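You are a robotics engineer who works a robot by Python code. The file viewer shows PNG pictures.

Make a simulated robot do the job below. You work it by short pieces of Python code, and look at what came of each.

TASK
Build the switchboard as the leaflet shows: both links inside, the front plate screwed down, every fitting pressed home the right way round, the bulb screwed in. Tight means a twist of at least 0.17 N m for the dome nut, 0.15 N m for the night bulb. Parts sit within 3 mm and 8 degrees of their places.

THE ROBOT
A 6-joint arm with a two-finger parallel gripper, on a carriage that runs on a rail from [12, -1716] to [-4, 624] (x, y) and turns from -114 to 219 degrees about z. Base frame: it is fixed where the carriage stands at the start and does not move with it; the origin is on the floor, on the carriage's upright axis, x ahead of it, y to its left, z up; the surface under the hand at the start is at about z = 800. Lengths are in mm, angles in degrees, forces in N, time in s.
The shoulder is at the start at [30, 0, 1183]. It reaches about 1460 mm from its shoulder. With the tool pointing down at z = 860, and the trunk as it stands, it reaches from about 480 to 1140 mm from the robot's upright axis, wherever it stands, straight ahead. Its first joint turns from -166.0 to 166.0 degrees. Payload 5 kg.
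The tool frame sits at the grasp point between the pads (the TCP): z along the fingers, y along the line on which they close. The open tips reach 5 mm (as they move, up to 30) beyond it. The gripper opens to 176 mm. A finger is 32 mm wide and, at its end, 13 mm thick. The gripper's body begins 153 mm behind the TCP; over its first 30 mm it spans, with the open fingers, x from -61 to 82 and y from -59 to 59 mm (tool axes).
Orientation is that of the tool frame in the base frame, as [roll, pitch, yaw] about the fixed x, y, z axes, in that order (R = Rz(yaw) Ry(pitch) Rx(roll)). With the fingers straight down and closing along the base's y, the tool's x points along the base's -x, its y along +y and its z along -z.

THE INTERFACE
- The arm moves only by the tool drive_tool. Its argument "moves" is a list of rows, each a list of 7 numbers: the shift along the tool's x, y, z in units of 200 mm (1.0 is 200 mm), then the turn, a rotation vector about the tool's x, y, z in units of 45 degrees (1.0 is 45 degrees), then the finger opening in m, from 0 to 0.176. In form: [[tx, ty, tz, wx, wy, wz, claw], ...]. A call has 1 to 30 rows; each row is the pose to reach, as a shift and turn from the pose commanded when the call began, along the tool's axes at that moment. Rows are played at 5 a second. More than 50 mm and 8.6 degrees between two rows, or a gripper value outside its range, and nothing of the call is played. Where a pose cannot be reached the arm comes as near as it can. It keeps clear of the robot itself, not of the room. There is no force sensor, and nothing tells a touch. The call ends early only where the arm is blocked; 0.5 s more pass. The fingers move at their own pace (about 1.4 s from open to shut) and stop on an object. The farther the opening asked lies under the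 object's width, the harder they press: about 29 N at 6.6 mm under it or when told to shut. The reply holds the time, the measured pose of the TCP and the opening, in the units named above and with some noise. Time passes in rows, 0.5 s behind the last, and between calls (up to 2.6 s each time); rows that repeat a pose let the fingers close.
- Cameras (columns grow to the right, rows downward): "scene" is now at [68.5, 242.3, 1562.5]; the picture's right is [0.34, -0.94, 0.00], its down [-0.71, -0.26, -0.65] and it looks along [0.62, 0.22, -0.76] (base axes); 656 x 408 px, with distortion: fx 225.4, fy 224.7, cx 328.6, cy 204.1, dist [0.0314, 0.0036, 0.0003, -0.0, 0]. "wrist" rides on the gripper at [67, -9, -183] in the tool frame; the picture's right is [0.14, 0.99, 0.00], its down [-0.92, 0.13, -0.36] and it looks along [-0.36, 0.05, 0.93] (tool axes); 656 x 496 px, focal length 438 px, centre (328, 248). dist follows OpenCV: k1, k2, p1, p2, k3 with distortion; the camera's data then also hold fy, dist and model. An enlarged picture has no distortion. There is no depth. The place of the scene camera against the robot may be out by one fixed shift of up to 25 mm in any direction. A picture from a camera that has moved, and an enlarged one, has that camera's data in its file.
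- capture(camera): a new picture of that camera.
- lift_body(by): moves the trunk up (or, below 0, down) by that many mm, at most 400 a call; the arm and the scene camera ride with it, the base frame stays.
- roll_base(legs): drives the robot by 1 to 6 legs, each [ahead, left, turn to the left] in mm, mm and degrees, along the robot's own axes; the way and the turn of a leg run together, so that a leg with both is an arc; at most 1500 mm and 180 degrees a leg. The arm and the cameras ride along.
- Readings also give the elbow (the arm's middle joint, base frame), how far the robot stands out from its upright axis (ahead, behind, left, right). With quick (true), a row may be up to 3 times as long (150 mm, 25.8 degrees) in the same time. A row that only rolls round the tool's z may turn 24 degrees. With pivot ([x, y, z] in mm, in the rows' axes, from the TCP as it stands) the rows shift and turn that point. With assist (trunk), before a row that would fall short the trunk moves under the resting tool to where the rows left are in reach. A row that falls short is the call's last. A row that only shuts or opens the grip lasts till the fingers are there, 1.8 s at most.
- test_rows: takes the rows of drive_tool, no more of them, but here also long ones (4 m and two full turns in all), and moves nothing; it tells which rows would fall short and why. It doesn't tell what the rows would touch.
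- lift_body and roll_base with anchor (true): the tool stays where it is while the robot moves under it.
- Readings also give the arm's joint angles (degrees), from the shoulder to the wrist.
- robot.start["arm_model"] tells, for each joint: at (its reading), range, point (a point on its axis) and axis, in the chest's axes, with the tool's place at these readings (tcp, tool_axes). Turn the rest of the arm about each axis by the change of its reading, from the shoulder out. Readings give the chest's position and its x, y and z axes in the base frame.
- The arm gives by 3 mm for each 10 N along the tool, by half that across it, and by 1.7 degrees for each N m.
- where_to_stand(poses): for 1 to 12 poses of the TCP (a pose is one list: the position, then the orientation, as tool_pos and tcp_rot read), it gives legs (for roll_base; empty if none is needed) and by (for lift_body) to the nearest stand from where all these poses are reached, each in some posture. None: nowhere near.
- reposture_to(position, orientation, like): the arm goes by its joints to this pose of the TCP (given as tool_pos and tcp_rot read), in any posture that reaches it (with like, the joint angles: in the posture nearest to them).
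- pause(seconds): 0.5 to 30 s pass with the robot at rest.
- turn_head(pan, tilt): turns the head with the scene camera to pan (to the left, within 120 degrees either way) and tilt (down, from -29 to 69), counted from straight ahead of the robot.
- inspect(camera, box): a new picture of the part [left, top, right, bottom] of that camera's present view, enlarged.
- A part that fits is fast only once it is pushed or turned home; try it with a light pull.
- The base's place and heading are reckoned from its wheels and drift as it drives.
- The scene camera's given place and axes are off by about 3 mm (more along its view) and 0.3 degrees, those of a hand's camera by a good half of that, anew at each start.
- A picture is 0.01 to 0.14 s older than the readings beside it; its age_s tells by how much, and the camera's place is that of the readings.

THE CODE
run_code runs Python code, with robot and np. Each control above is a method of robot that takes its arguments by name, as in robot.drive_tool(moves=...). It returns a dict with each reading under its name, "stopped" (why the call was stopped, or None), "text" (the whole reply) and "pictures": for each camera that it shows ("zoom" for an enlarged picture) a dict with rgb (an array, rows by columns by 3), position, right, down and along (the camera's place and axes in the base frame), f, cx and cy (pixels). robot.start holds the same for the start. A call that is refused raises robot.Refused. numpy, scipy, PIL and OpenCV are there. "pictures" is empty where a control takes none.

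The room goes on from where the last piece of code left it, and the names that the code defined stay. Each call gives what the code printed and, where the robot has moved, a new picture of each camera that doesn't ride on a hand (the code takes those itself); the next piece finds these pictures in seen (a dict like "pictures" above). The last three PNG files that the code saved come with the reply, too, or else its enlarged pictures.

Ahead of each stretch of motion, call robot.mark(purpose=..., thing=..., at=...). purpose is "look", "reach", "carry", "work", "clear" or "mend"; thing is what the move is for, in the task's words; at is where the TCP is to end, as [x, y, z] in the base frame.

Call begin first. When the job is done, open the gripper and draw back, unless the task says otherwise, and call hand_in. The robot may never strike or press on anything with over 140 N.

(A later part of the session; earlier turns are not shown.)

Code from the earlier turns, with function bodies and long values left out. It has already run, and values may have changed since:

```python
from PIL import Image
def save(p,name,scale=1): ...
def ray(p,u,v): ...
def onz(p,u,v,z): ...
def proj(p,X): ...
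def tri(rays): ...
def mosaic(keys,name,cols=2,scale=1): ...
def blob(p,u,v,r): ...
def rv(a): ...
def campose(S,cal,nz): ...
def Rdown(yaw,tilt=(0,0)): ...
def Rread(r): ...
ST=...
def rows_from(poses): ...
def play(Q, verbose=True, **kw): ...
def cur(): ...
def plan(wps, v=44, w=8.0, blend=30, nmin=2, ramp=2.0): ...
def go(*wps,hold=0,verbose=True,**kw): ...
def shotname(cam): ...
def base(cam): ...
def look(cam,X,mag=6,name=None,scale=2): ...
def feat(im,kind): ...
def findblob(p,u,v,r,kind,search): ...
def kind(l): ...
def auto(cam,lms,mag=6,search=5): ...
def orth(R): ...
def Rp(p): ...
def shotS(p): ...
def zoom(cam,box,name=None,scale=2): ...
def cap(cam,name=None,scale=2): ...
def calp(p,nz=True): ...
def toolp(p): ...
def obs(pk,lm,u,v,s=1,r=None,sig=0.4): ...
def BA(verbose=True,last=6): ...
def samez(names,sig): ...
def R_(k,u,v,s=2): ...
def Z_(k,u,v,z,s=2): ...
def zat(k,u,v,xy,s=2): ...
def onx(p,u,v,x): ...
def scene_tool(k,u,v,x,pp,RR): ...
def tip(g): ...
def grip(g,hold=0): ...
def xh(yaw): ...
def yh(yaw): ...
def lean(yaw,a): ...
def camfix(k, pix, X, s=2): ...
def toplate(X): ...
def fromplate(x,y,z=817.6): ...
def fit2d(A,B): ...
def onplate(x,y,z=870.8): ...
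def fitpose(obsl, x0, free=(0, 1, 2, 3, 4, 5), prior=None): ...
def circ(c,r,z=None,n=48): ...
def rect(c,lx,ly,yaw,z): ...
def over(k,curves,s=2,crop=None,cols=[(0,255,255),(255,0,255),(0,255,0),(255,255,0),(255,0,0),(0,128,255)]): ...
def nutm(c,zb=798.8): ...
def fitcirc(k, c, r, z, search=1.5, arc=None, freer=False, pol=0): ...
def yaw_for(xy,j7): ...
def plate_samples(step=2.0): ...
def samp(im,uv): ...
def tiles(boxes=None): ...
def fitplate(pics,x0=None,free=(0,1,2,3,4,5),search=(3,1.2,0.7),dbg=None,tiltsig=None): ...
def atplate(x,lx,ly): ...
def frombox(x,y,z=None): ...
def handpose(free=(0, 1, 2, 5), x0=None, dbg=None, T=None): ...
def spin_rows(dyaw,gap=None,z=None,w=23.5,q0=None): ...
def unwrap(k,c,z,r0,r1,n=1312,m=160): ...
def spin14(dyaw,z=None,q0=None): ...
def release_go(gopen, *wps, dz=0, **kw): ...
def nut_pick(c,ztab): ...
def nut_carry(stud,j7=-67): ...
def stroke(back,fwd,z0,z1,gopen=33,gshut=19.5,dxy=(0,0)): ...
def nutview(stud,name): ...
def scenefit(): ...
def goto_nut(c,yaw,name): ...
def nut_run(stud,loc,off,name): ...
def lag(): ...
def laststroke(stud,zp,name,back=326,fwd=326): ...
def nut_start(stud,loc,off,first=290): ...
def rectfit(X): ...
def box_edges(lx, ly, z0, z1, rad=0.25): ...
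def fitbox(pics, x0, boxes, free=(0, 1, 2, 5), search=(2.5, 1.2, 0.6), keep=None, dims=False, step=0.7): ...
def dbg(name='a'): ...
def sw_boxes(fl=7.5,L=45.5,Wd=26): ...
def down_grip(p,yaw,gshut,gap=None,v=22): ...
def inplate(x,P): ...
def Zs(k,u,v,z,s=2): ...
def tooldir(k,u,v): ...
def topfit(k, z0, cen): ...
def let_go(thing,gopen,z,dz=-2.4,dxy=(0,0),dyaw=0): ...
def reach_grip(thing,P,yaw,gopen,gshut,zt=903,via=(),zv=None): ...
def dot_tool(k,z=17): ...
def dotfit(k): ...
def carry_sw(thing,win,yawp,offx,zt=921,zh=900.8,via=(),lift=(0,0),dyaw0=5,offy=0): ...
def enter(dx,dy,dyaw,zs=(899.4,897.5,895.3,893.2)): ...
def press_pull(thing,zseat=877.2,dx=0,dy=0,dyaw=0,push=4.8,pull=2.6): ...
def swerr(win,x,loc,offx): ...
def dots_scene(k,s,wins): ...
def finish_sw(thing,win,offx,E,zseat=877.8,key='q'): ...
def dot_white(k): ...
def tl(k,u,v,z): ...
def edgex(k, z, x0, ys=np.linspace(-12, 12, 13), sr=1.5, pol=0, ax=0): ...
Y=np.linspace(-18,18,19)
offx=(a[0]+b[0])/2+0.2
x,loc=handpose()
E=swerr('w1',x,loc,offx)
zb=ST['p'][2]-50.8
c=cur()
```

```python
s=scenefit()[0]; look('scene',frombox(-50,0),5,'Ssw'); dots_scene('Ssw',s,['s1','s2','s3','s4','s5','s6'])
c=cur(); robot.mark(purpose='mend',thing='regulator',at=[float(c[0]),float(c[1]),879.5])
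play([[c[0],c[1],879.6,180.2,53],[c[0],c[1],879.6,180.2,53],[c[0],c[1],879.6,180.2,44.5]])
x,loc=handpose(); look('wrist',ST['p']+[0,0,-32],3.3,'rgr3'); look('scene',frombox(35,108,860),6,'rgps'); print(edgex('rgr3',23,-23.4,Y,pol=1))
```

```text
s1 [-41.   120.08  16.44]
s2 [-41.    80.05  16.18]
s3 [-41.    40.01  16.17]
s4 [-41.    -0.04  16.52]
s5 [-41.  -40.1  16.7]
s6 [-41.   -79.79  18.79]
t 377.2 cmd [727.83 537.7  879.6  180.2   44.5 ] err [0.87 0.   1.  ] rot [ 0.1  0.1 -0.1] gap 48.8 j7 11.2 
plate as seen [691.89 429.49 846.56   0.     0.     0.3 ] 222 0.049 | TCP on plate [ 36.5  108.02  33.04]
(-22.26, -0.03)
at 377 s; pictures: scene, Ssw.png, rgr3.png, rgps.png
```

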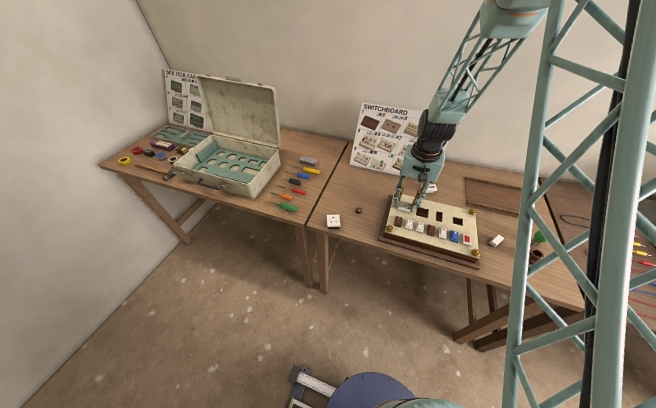

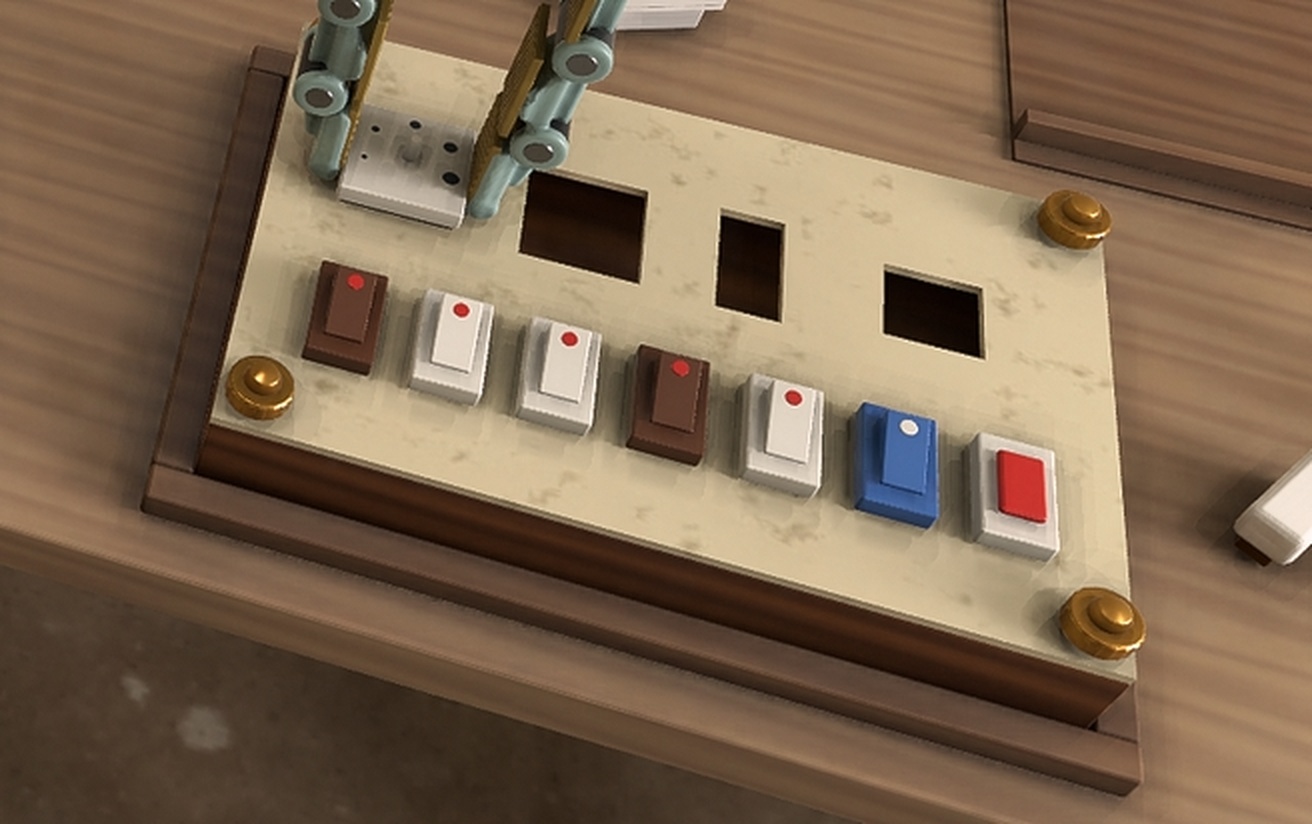

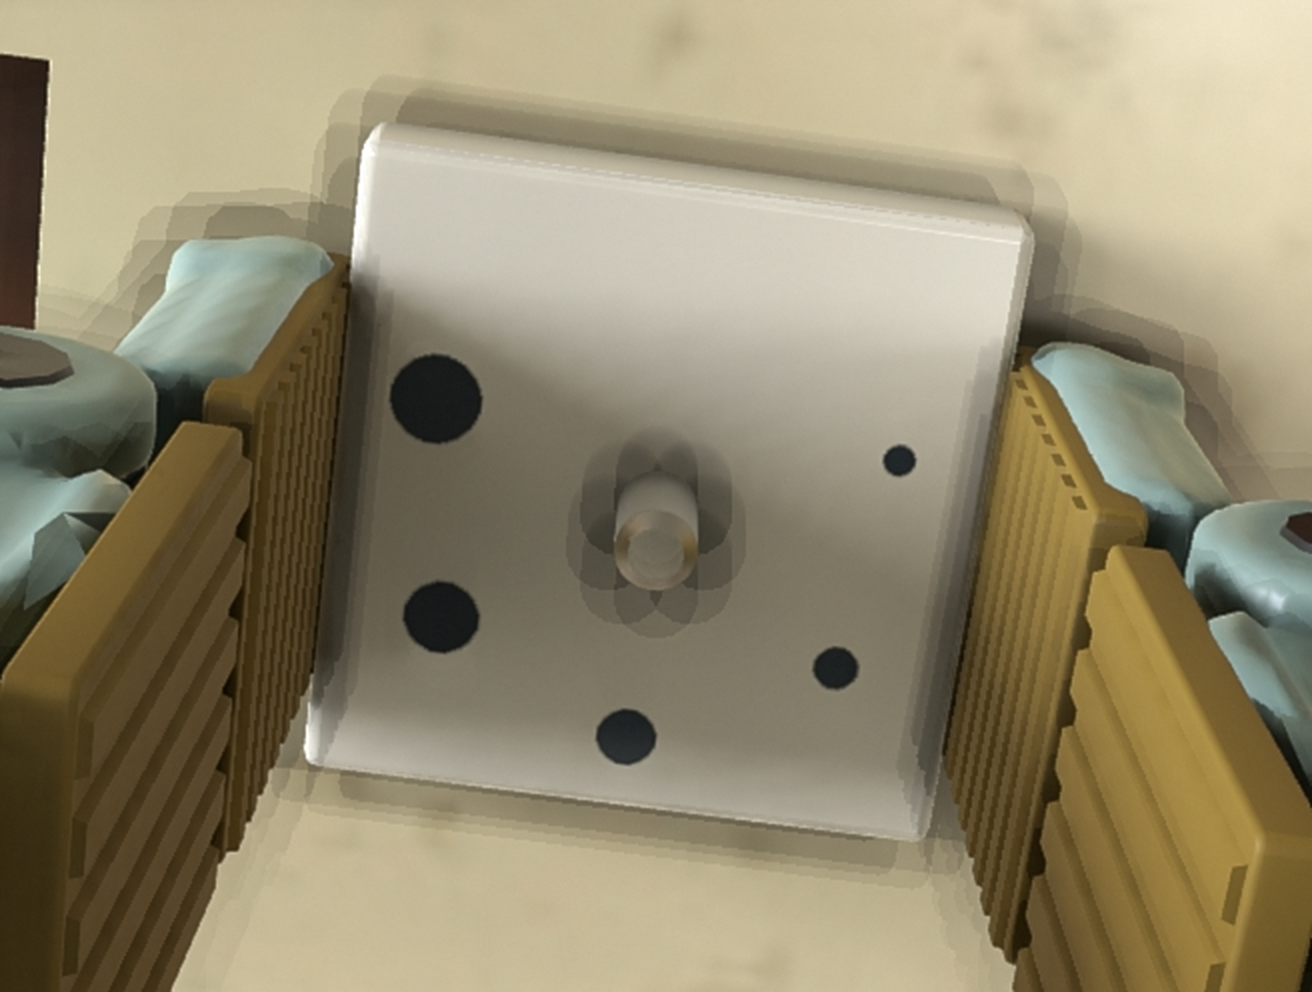

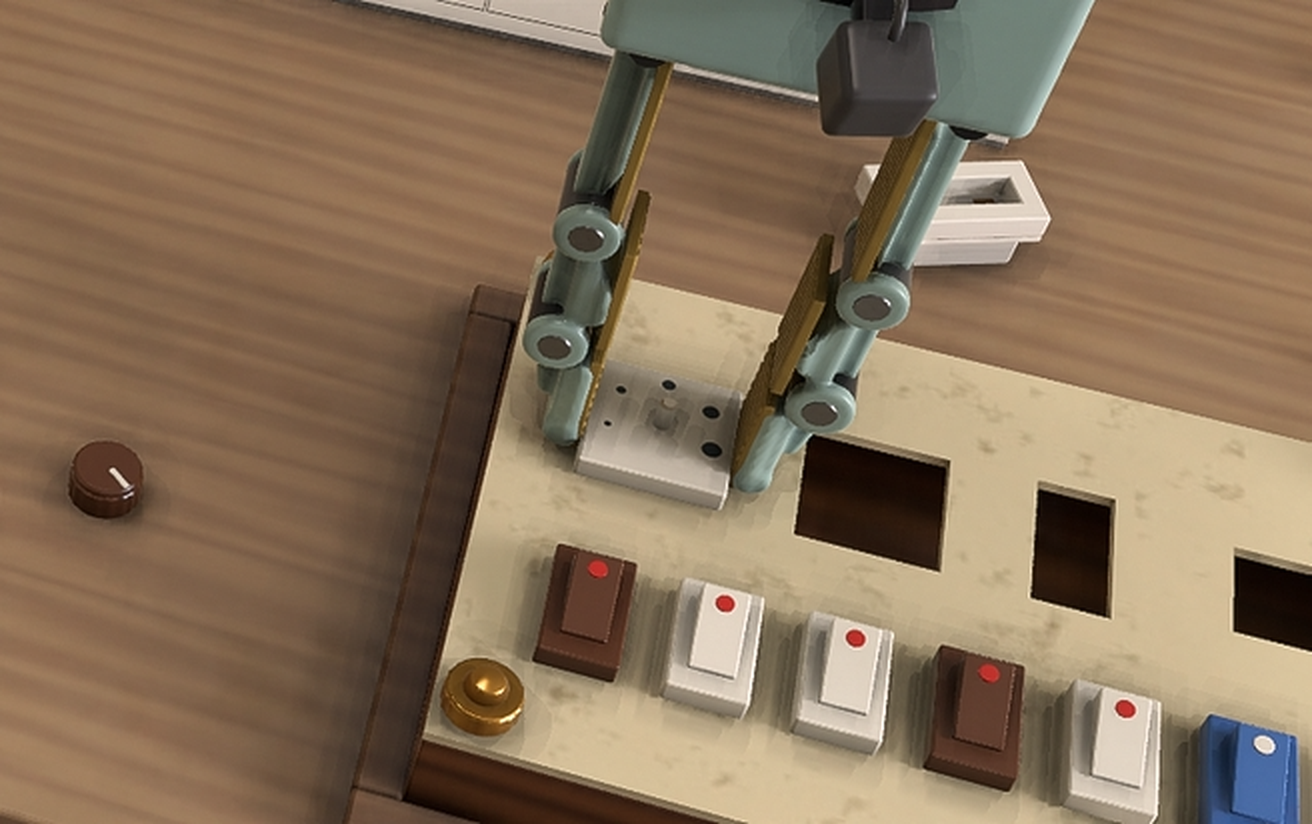

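```python
c=cur(); robot.mark(purpose='work',thing='regulator',at=[float(c[0]),float(c[1]),879.5])
play([[c[0],c[1],z,180.2,44.5] for z in (877.5,875.5,874.0)]); x1,l1=handpose()
play([[c[0],c[1],z,180.2,44.5] for z in (878.5,882.0)]); x2,l2=handpose()
look('wrist',ST['p']+[0,0,-32],3.3,'rgr4'); print(edgex('rgr4',23,-22.3,Y,pol=1))
```

```text
t 378.0 cmd [727.83 537.7  874.   180.2   44.5 ] err [0.87 0.   6.6 ] rot [ 0.1  0.1 -0.1] gap 48.8 j7 11.2 
plate as seen [691.9  429.49 840.99   0.     0.     0.31] 223 0.052 | TCP on plate [ 36.51 108.01  33.01]
t 378.6 cmd [727.83 537.7  882.   180.2   44.5 ] err [ 0.87  0.   -1.4 ] rot [ 0.1  0.1 -0.1] gap 48.8 j7 11.2 
plate as seen [691.9  429.49 848.97   0.     0.     0.3 ] 229 0.052 | TCP on plate [ 36.5  108.01  33.03]
(-22.24, -0.05)
at 379 s; pictures: scene, rgr4.png
```

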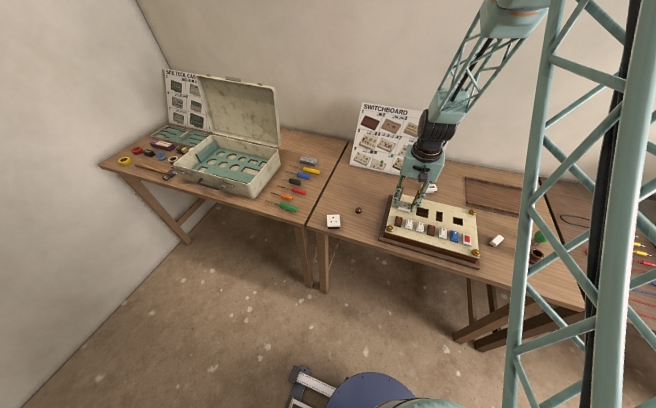

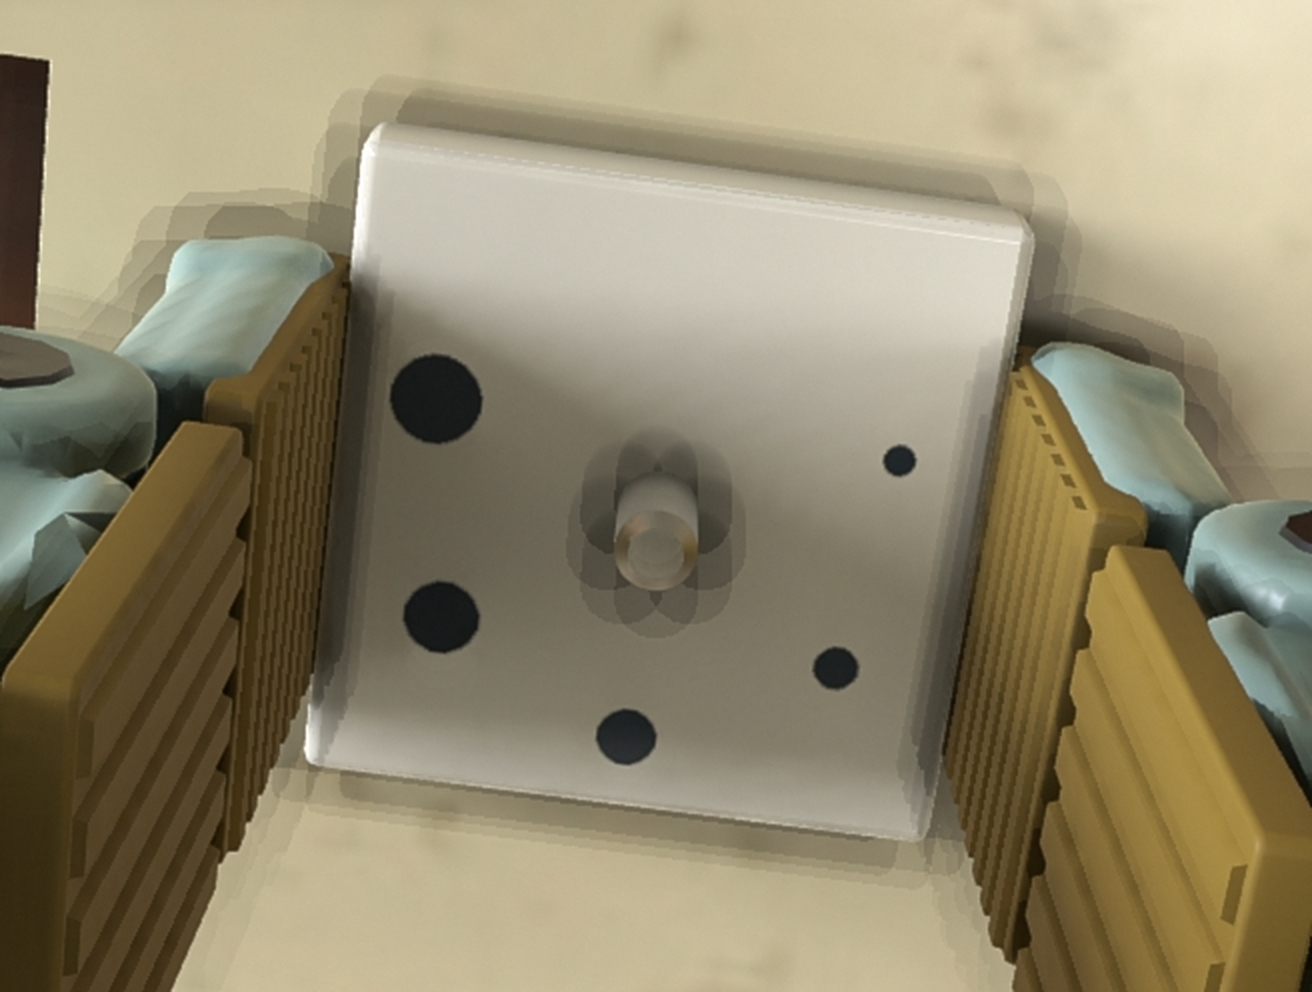

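```python
let_go('regulator',60,904,dz=-2.4)
SOC=[(55,51,-7.7,0),(50,46,-27.7,-7.7)]
look('scene',[581.5,793.2,820],6,'Ssock'); r=fitbox(['Ssock'],[581.5,793.2,826.6,0,0,22.4],SOC,free=(0,1,5),dims=True); print(r)
print(fitbox(['Wsock'],[581.5,793.2,826.6,0,0,22.4],SOC,free=(0,1,5),dims=True))
reach_grip('socket',[581.4,793.2,850.2],112.5,67,50.5,zt=906)
look('wrist',ST['p']+[0,0,-28],3.1,'sog');
a=edgex('sog',32,25.5,Y,pol=-1); b=edgex('sog',24.2,-25.5,Y,pol=1); print(a,b)
```

```text
t 380.3 cmd [727.83 537.7  904.   180.2   60.  ] err [0.67 0.1  0.6 ] rot [ 0.1  0.  -0.1] gap 60.3 j7 11.2 
(array([581.05, 792.95, 826.6 ,   0.  ,   0.  ,  22.48,   0.78,   0.51]), 347, 0.023)
(array([580.68, 794.3 , 826.6 ,   0.  ,   0.  ,  22.36,   0.48,   0.69]), 336, 0.006)
t 384.1 cmd [581.4 793.2 850.2 112.5  50.5] err [ 0.  -0.9  1.7] rot [-0.39  0.16 -0.1 ] gap 54.6 j7 104.0 
(26.2, -0.21) (-24.64, -0.28)
at 384 s; pictures: scene, Ssock.png, sog.png
```

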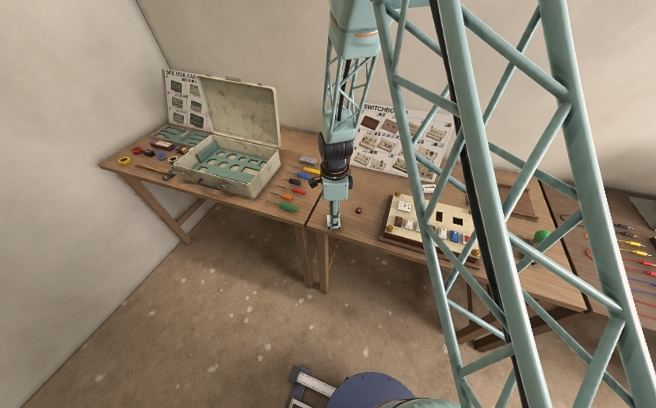

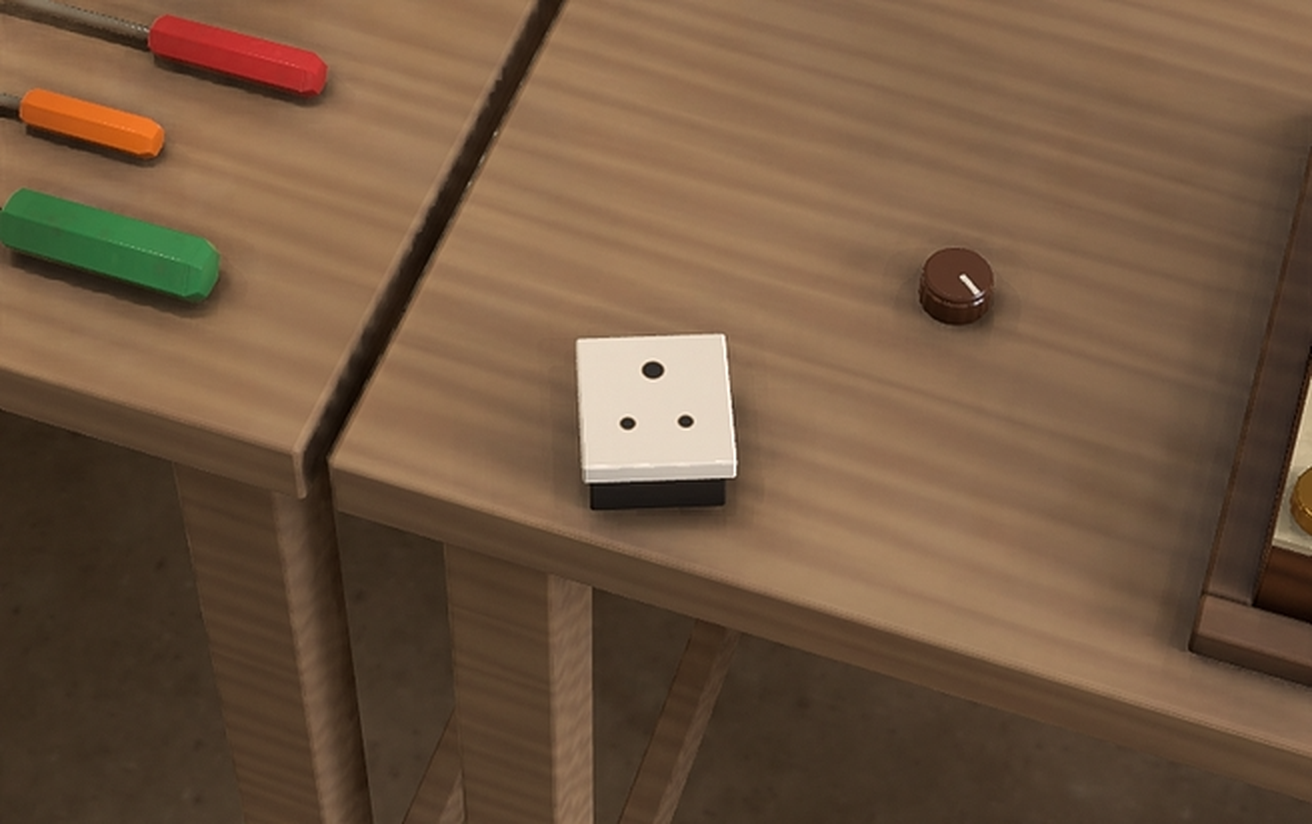

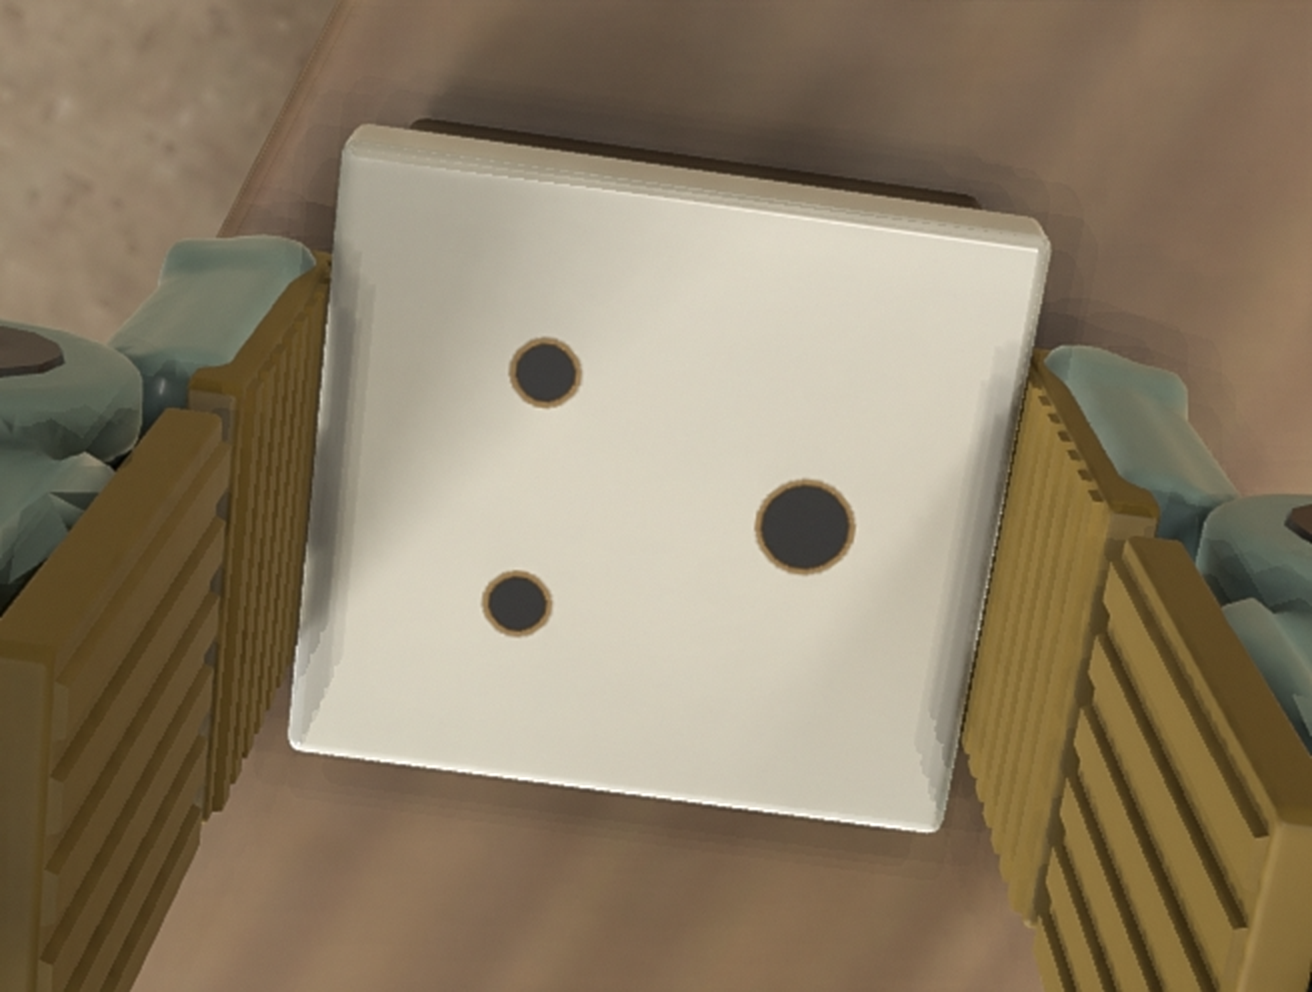

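```python
offx=0.88
carry_sw('socket','w2',90.2,offx,zt=927,zh=902.2)
x,loc=handpose()
look('wrist',ST['p']+[0,0,-32],3.1,'sop')
E=swerr('w2',x,loc,offx)
```

```text
t 387.2 cmd [726.95 464.37 902.2   90.2   50.5 ] err [0.95 1.43 1.6 ] rot [-0.2 -0.   0.2] gap 54.6 j7 95.8 
plate as seen [692.32 429.35 846.14   0.     0.    -0.01] 182 0.016 | TCP on plate [34.63 35.03 56.06]
correction [0.37 0.09] yaw -0.20606262900855654
at 387 s; pictures: scene, sop.png
```

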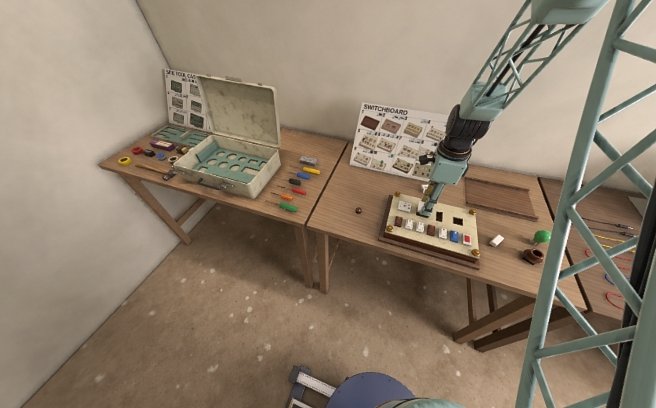

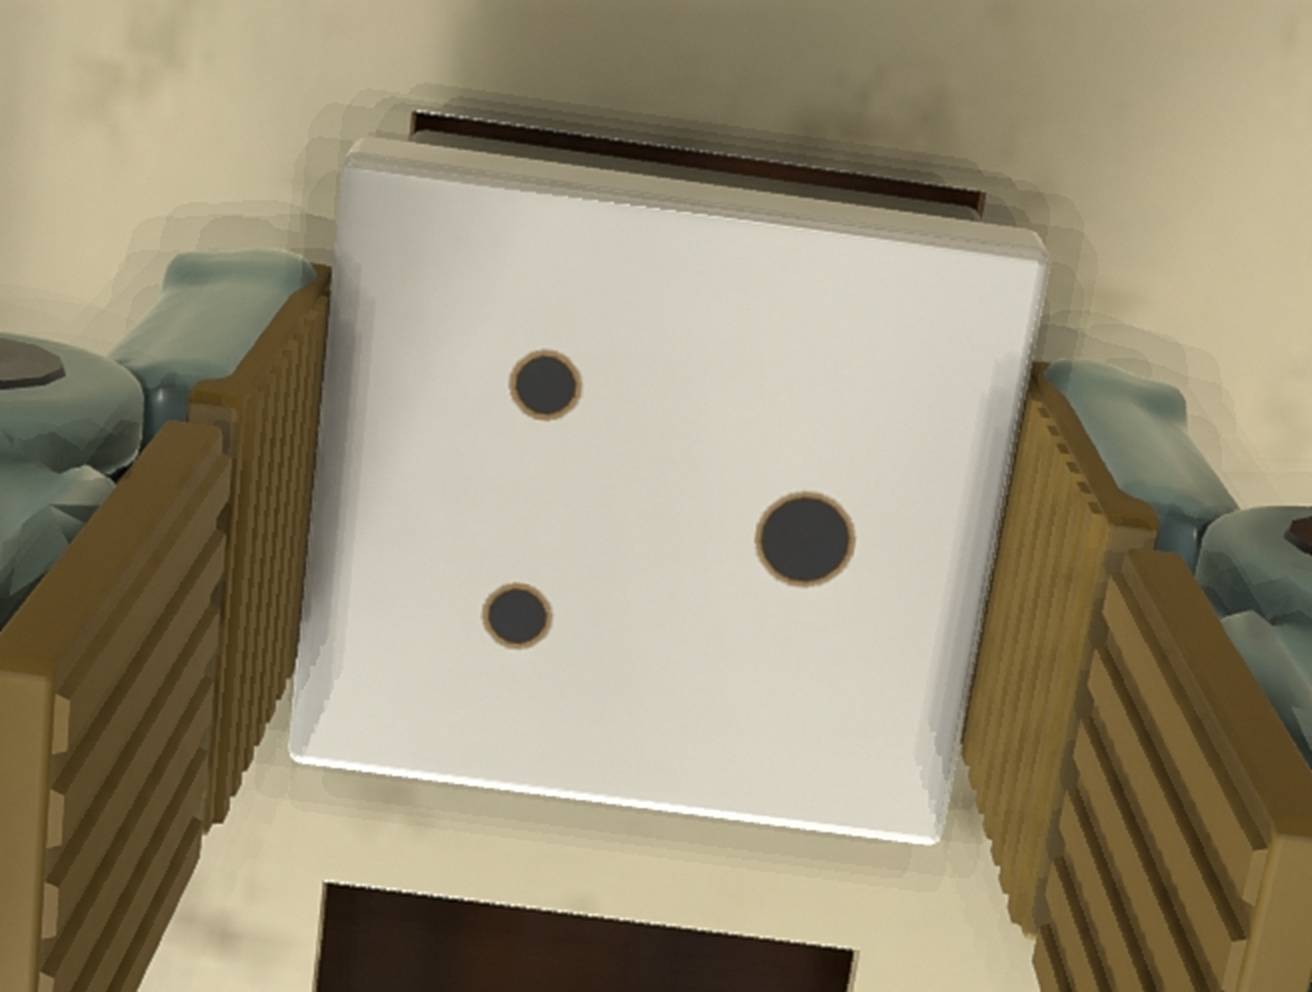

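```python
zb=ST['p'][2]-52.3
for uv in ((413,111),(986,191)): print('win',inplate(x,Zs('sop',*uv,x[2])))
for uv in ((430,130),(965,205)): print('body edge',inplate(x,Zs('sop',*uv,zb)))
x,loc=enter(0.3,0.15,0,zs=(901,899,896.7,894.4))
if loc[2]<49.6:
    E=swerr('w2',x,loc,offx); press_pull('socket',zseat=878.7,dx=E[0]*0.6,dy=E[1]*0.6,push=5.2)
look('wrist',ST['p']+[0,0,-32],3.1,'sor'); print(edgex('sor',24.2,-24.6,Y,pol=1))
look('scene',[912,443.5,820],6,'Sfb');
```

```text
win [ 9.51 59.43  0.  ]
win [60.24 59.53  0.  ]
body edge [11.43 58.68  3.76]
body edge [58.16 58.73  3.76]
t 388.4 cmd [727.25 464.52 894.4   90.2   50.5 ] err [-0.25 -1.92  0.3 ] rot [-0.1 -0.   0.2] gap 54.6 j7 95.5 
plate as seen [692.57 429.56 845.95   0.     0.    -0.04] 186 0.019 | TCP on plate [34.66 34.98 48.45]
correction [0.35 0.14] yaw -0.24317692102533783
t 389.9 cmd [727.46 464.6  873.5   90.2   50.5 ] err [-0.56 -0.4   5.9 ] rot [-0.1 -0.   0.1] gap 54.6 j7 95.4 
plate as seen [692.39 429.3  840.98   0.     0.     0.  ] 205 0.042 | TCP on plate [35.07 35.3  32.52]
t 390.5 cmd [727.46 464.6  881.3   90.2   50.5 ] err [-0.56 -0.4  -1.9 ] rot [-0.1 -0.   0.1] gap 54.6 j7 95.4 
plate as seen [692.41 429.3  848.74   0.     0.    -0.01] 198 0.046 | TCP on plate [35.05 35.31 32.56]
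rise on pull 0.03 push mm 5.42 pull mm 2.34
(-24.66, -0.09)
at 391 s; pictures: scene, sor.png, Sfb.png
```

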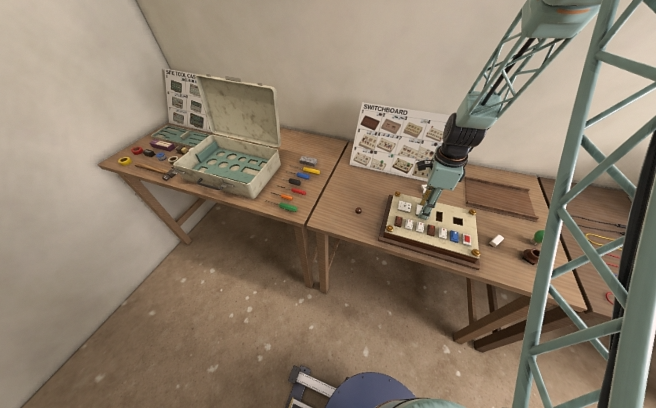

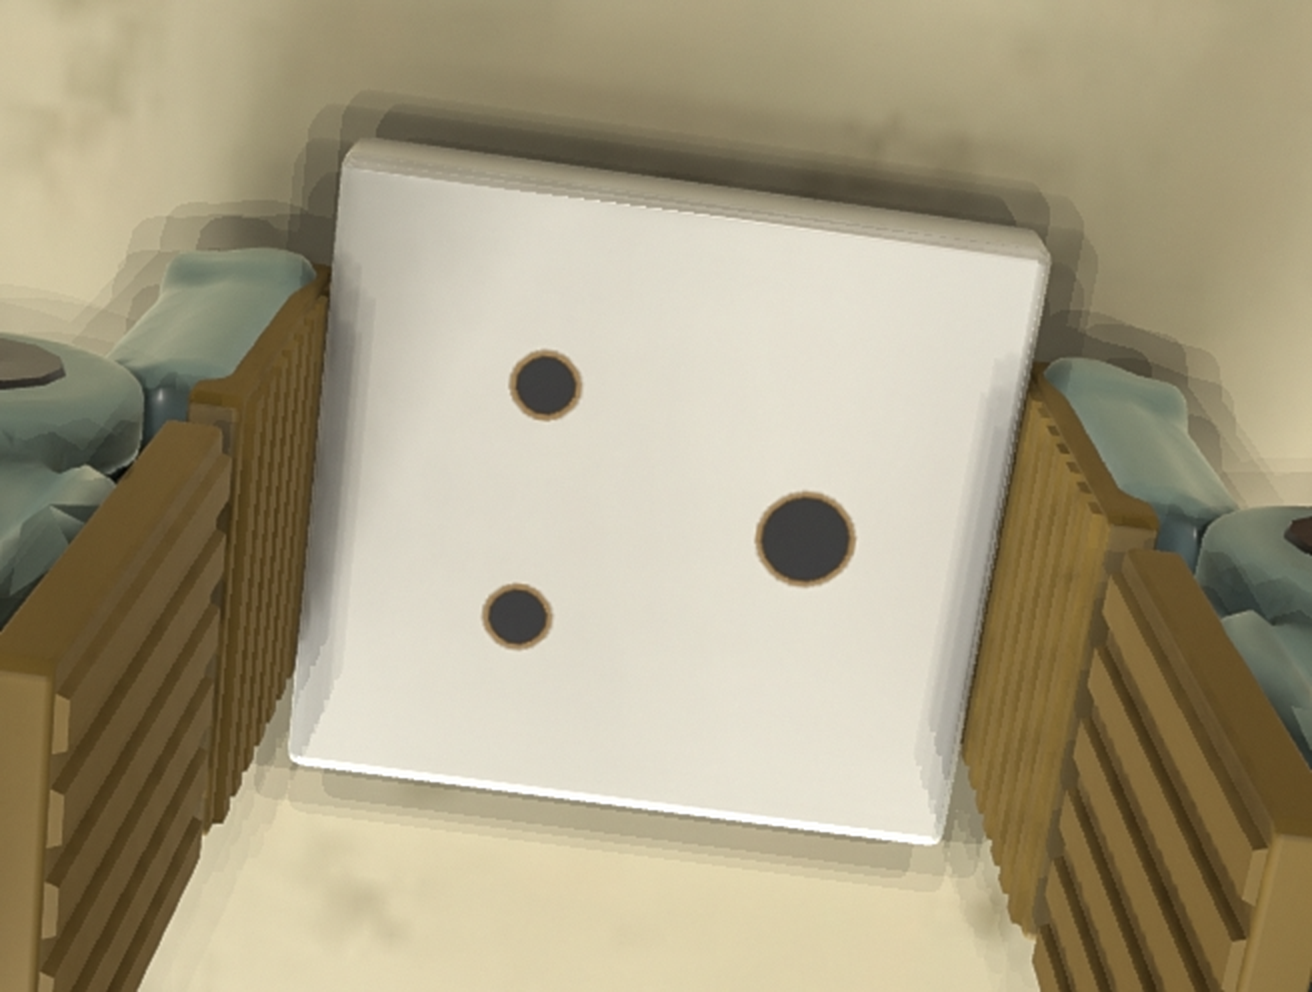

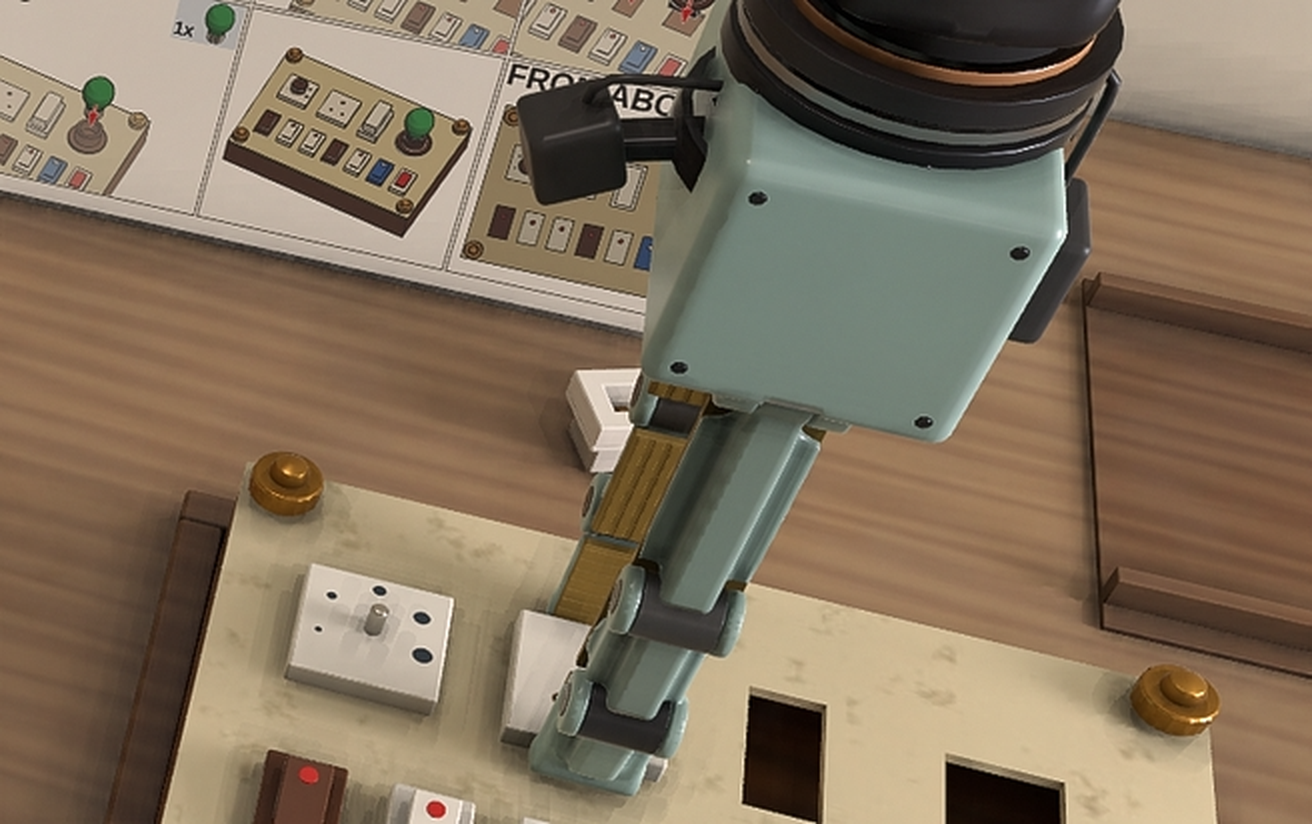

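```python
FB=[(62,30,-13,0),(52,24,-29,-13)]
for k in ('Sind','S70fb'):
    r=fitbox([k],[912.1,443.5,827.5,0,0,-67.7],FB,free=(0,1,5),dims=True); print(k,r)
dbg('a')
P=r[0]
im=over('Sind',[rect(P,62,30,P[5],827.5),rect(P,62,30,P[5],814.5),rect(P,52,24,P[5],798.6)],s=8,crop=([912,443.5,815],1100,700)); Image.fromarray(im).save('b.png')
```

```text
Sind (array([910.75, 443.58, 827.5 ,   0.  ,   0.  , -67.79,   0.23,   1.74]), 329, 0.054)
S70fb (array([911.75, 443.96, 827.5 ,   0.  ,   0.  , -67.74,  -0.01,  -0.34]), 322, 0.082)
at 391 s; pictures: a.png, b.png
```

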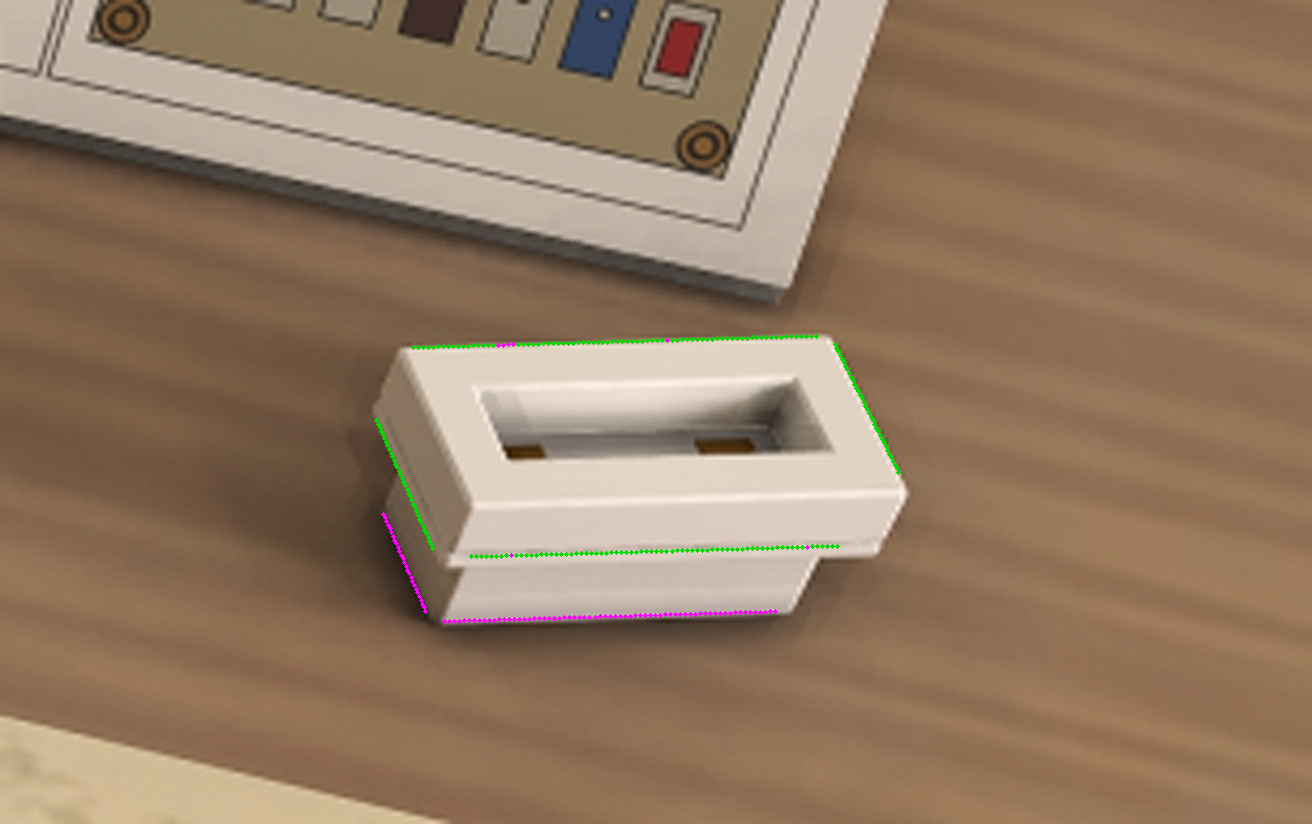

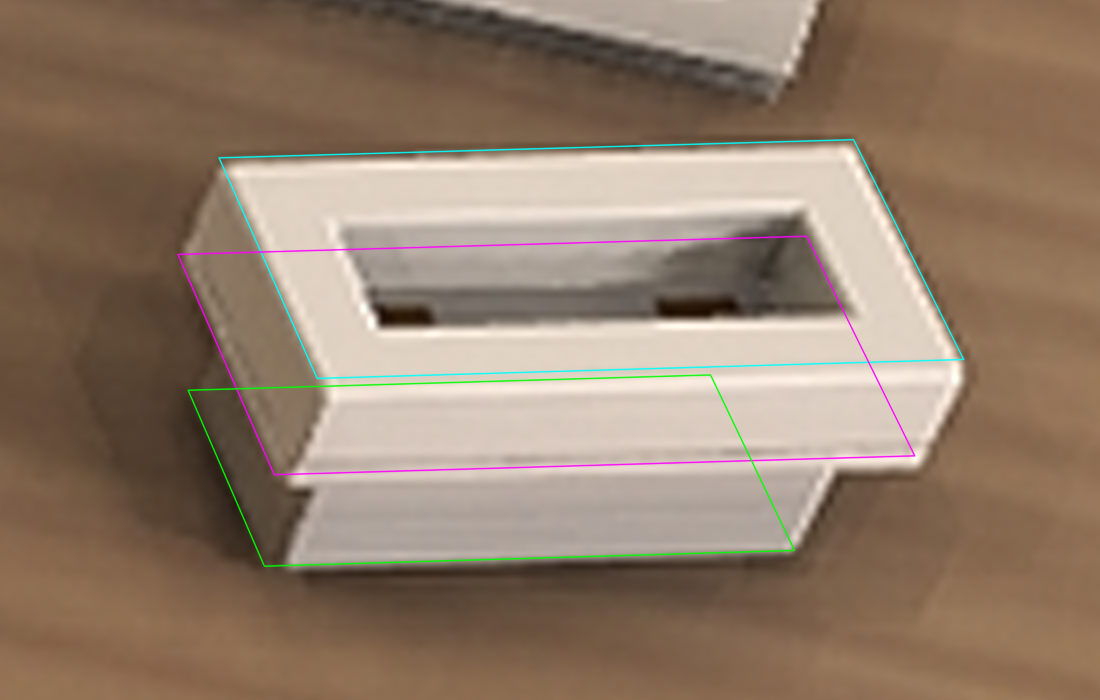

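```python
let_go('socket',65,902,dz=-2.3)
robot.mark(purpose='reach',thing='fuse base',at=[911.2,443.3,850.0])
go([911.2,443.3,904,112.3,44],[911.2,443.3,872,112.3,44],blend=24,v=40,ramp=2.5)
look('wrist',[911.2,443.3,820],3.2,'fbh'); cap('wrist','w_now');
```

```text
t 392.2 cmd [727.46 464.6  902.    90.2   65.  ] err [0.64 0.5  1.8 ] rot [-0.1 -0.1  0.1] gap 65.1 j7 95.4 
t 394.2 cmd [911.2 443.3 872.  112.3  44. ] err [-0.3 -0.4  2.3] rot [-0.21  0.24  0.1 ] gap 44.8 j7 71.0
at 394 s; pictures: scene, fbh.png, w_now.png
```

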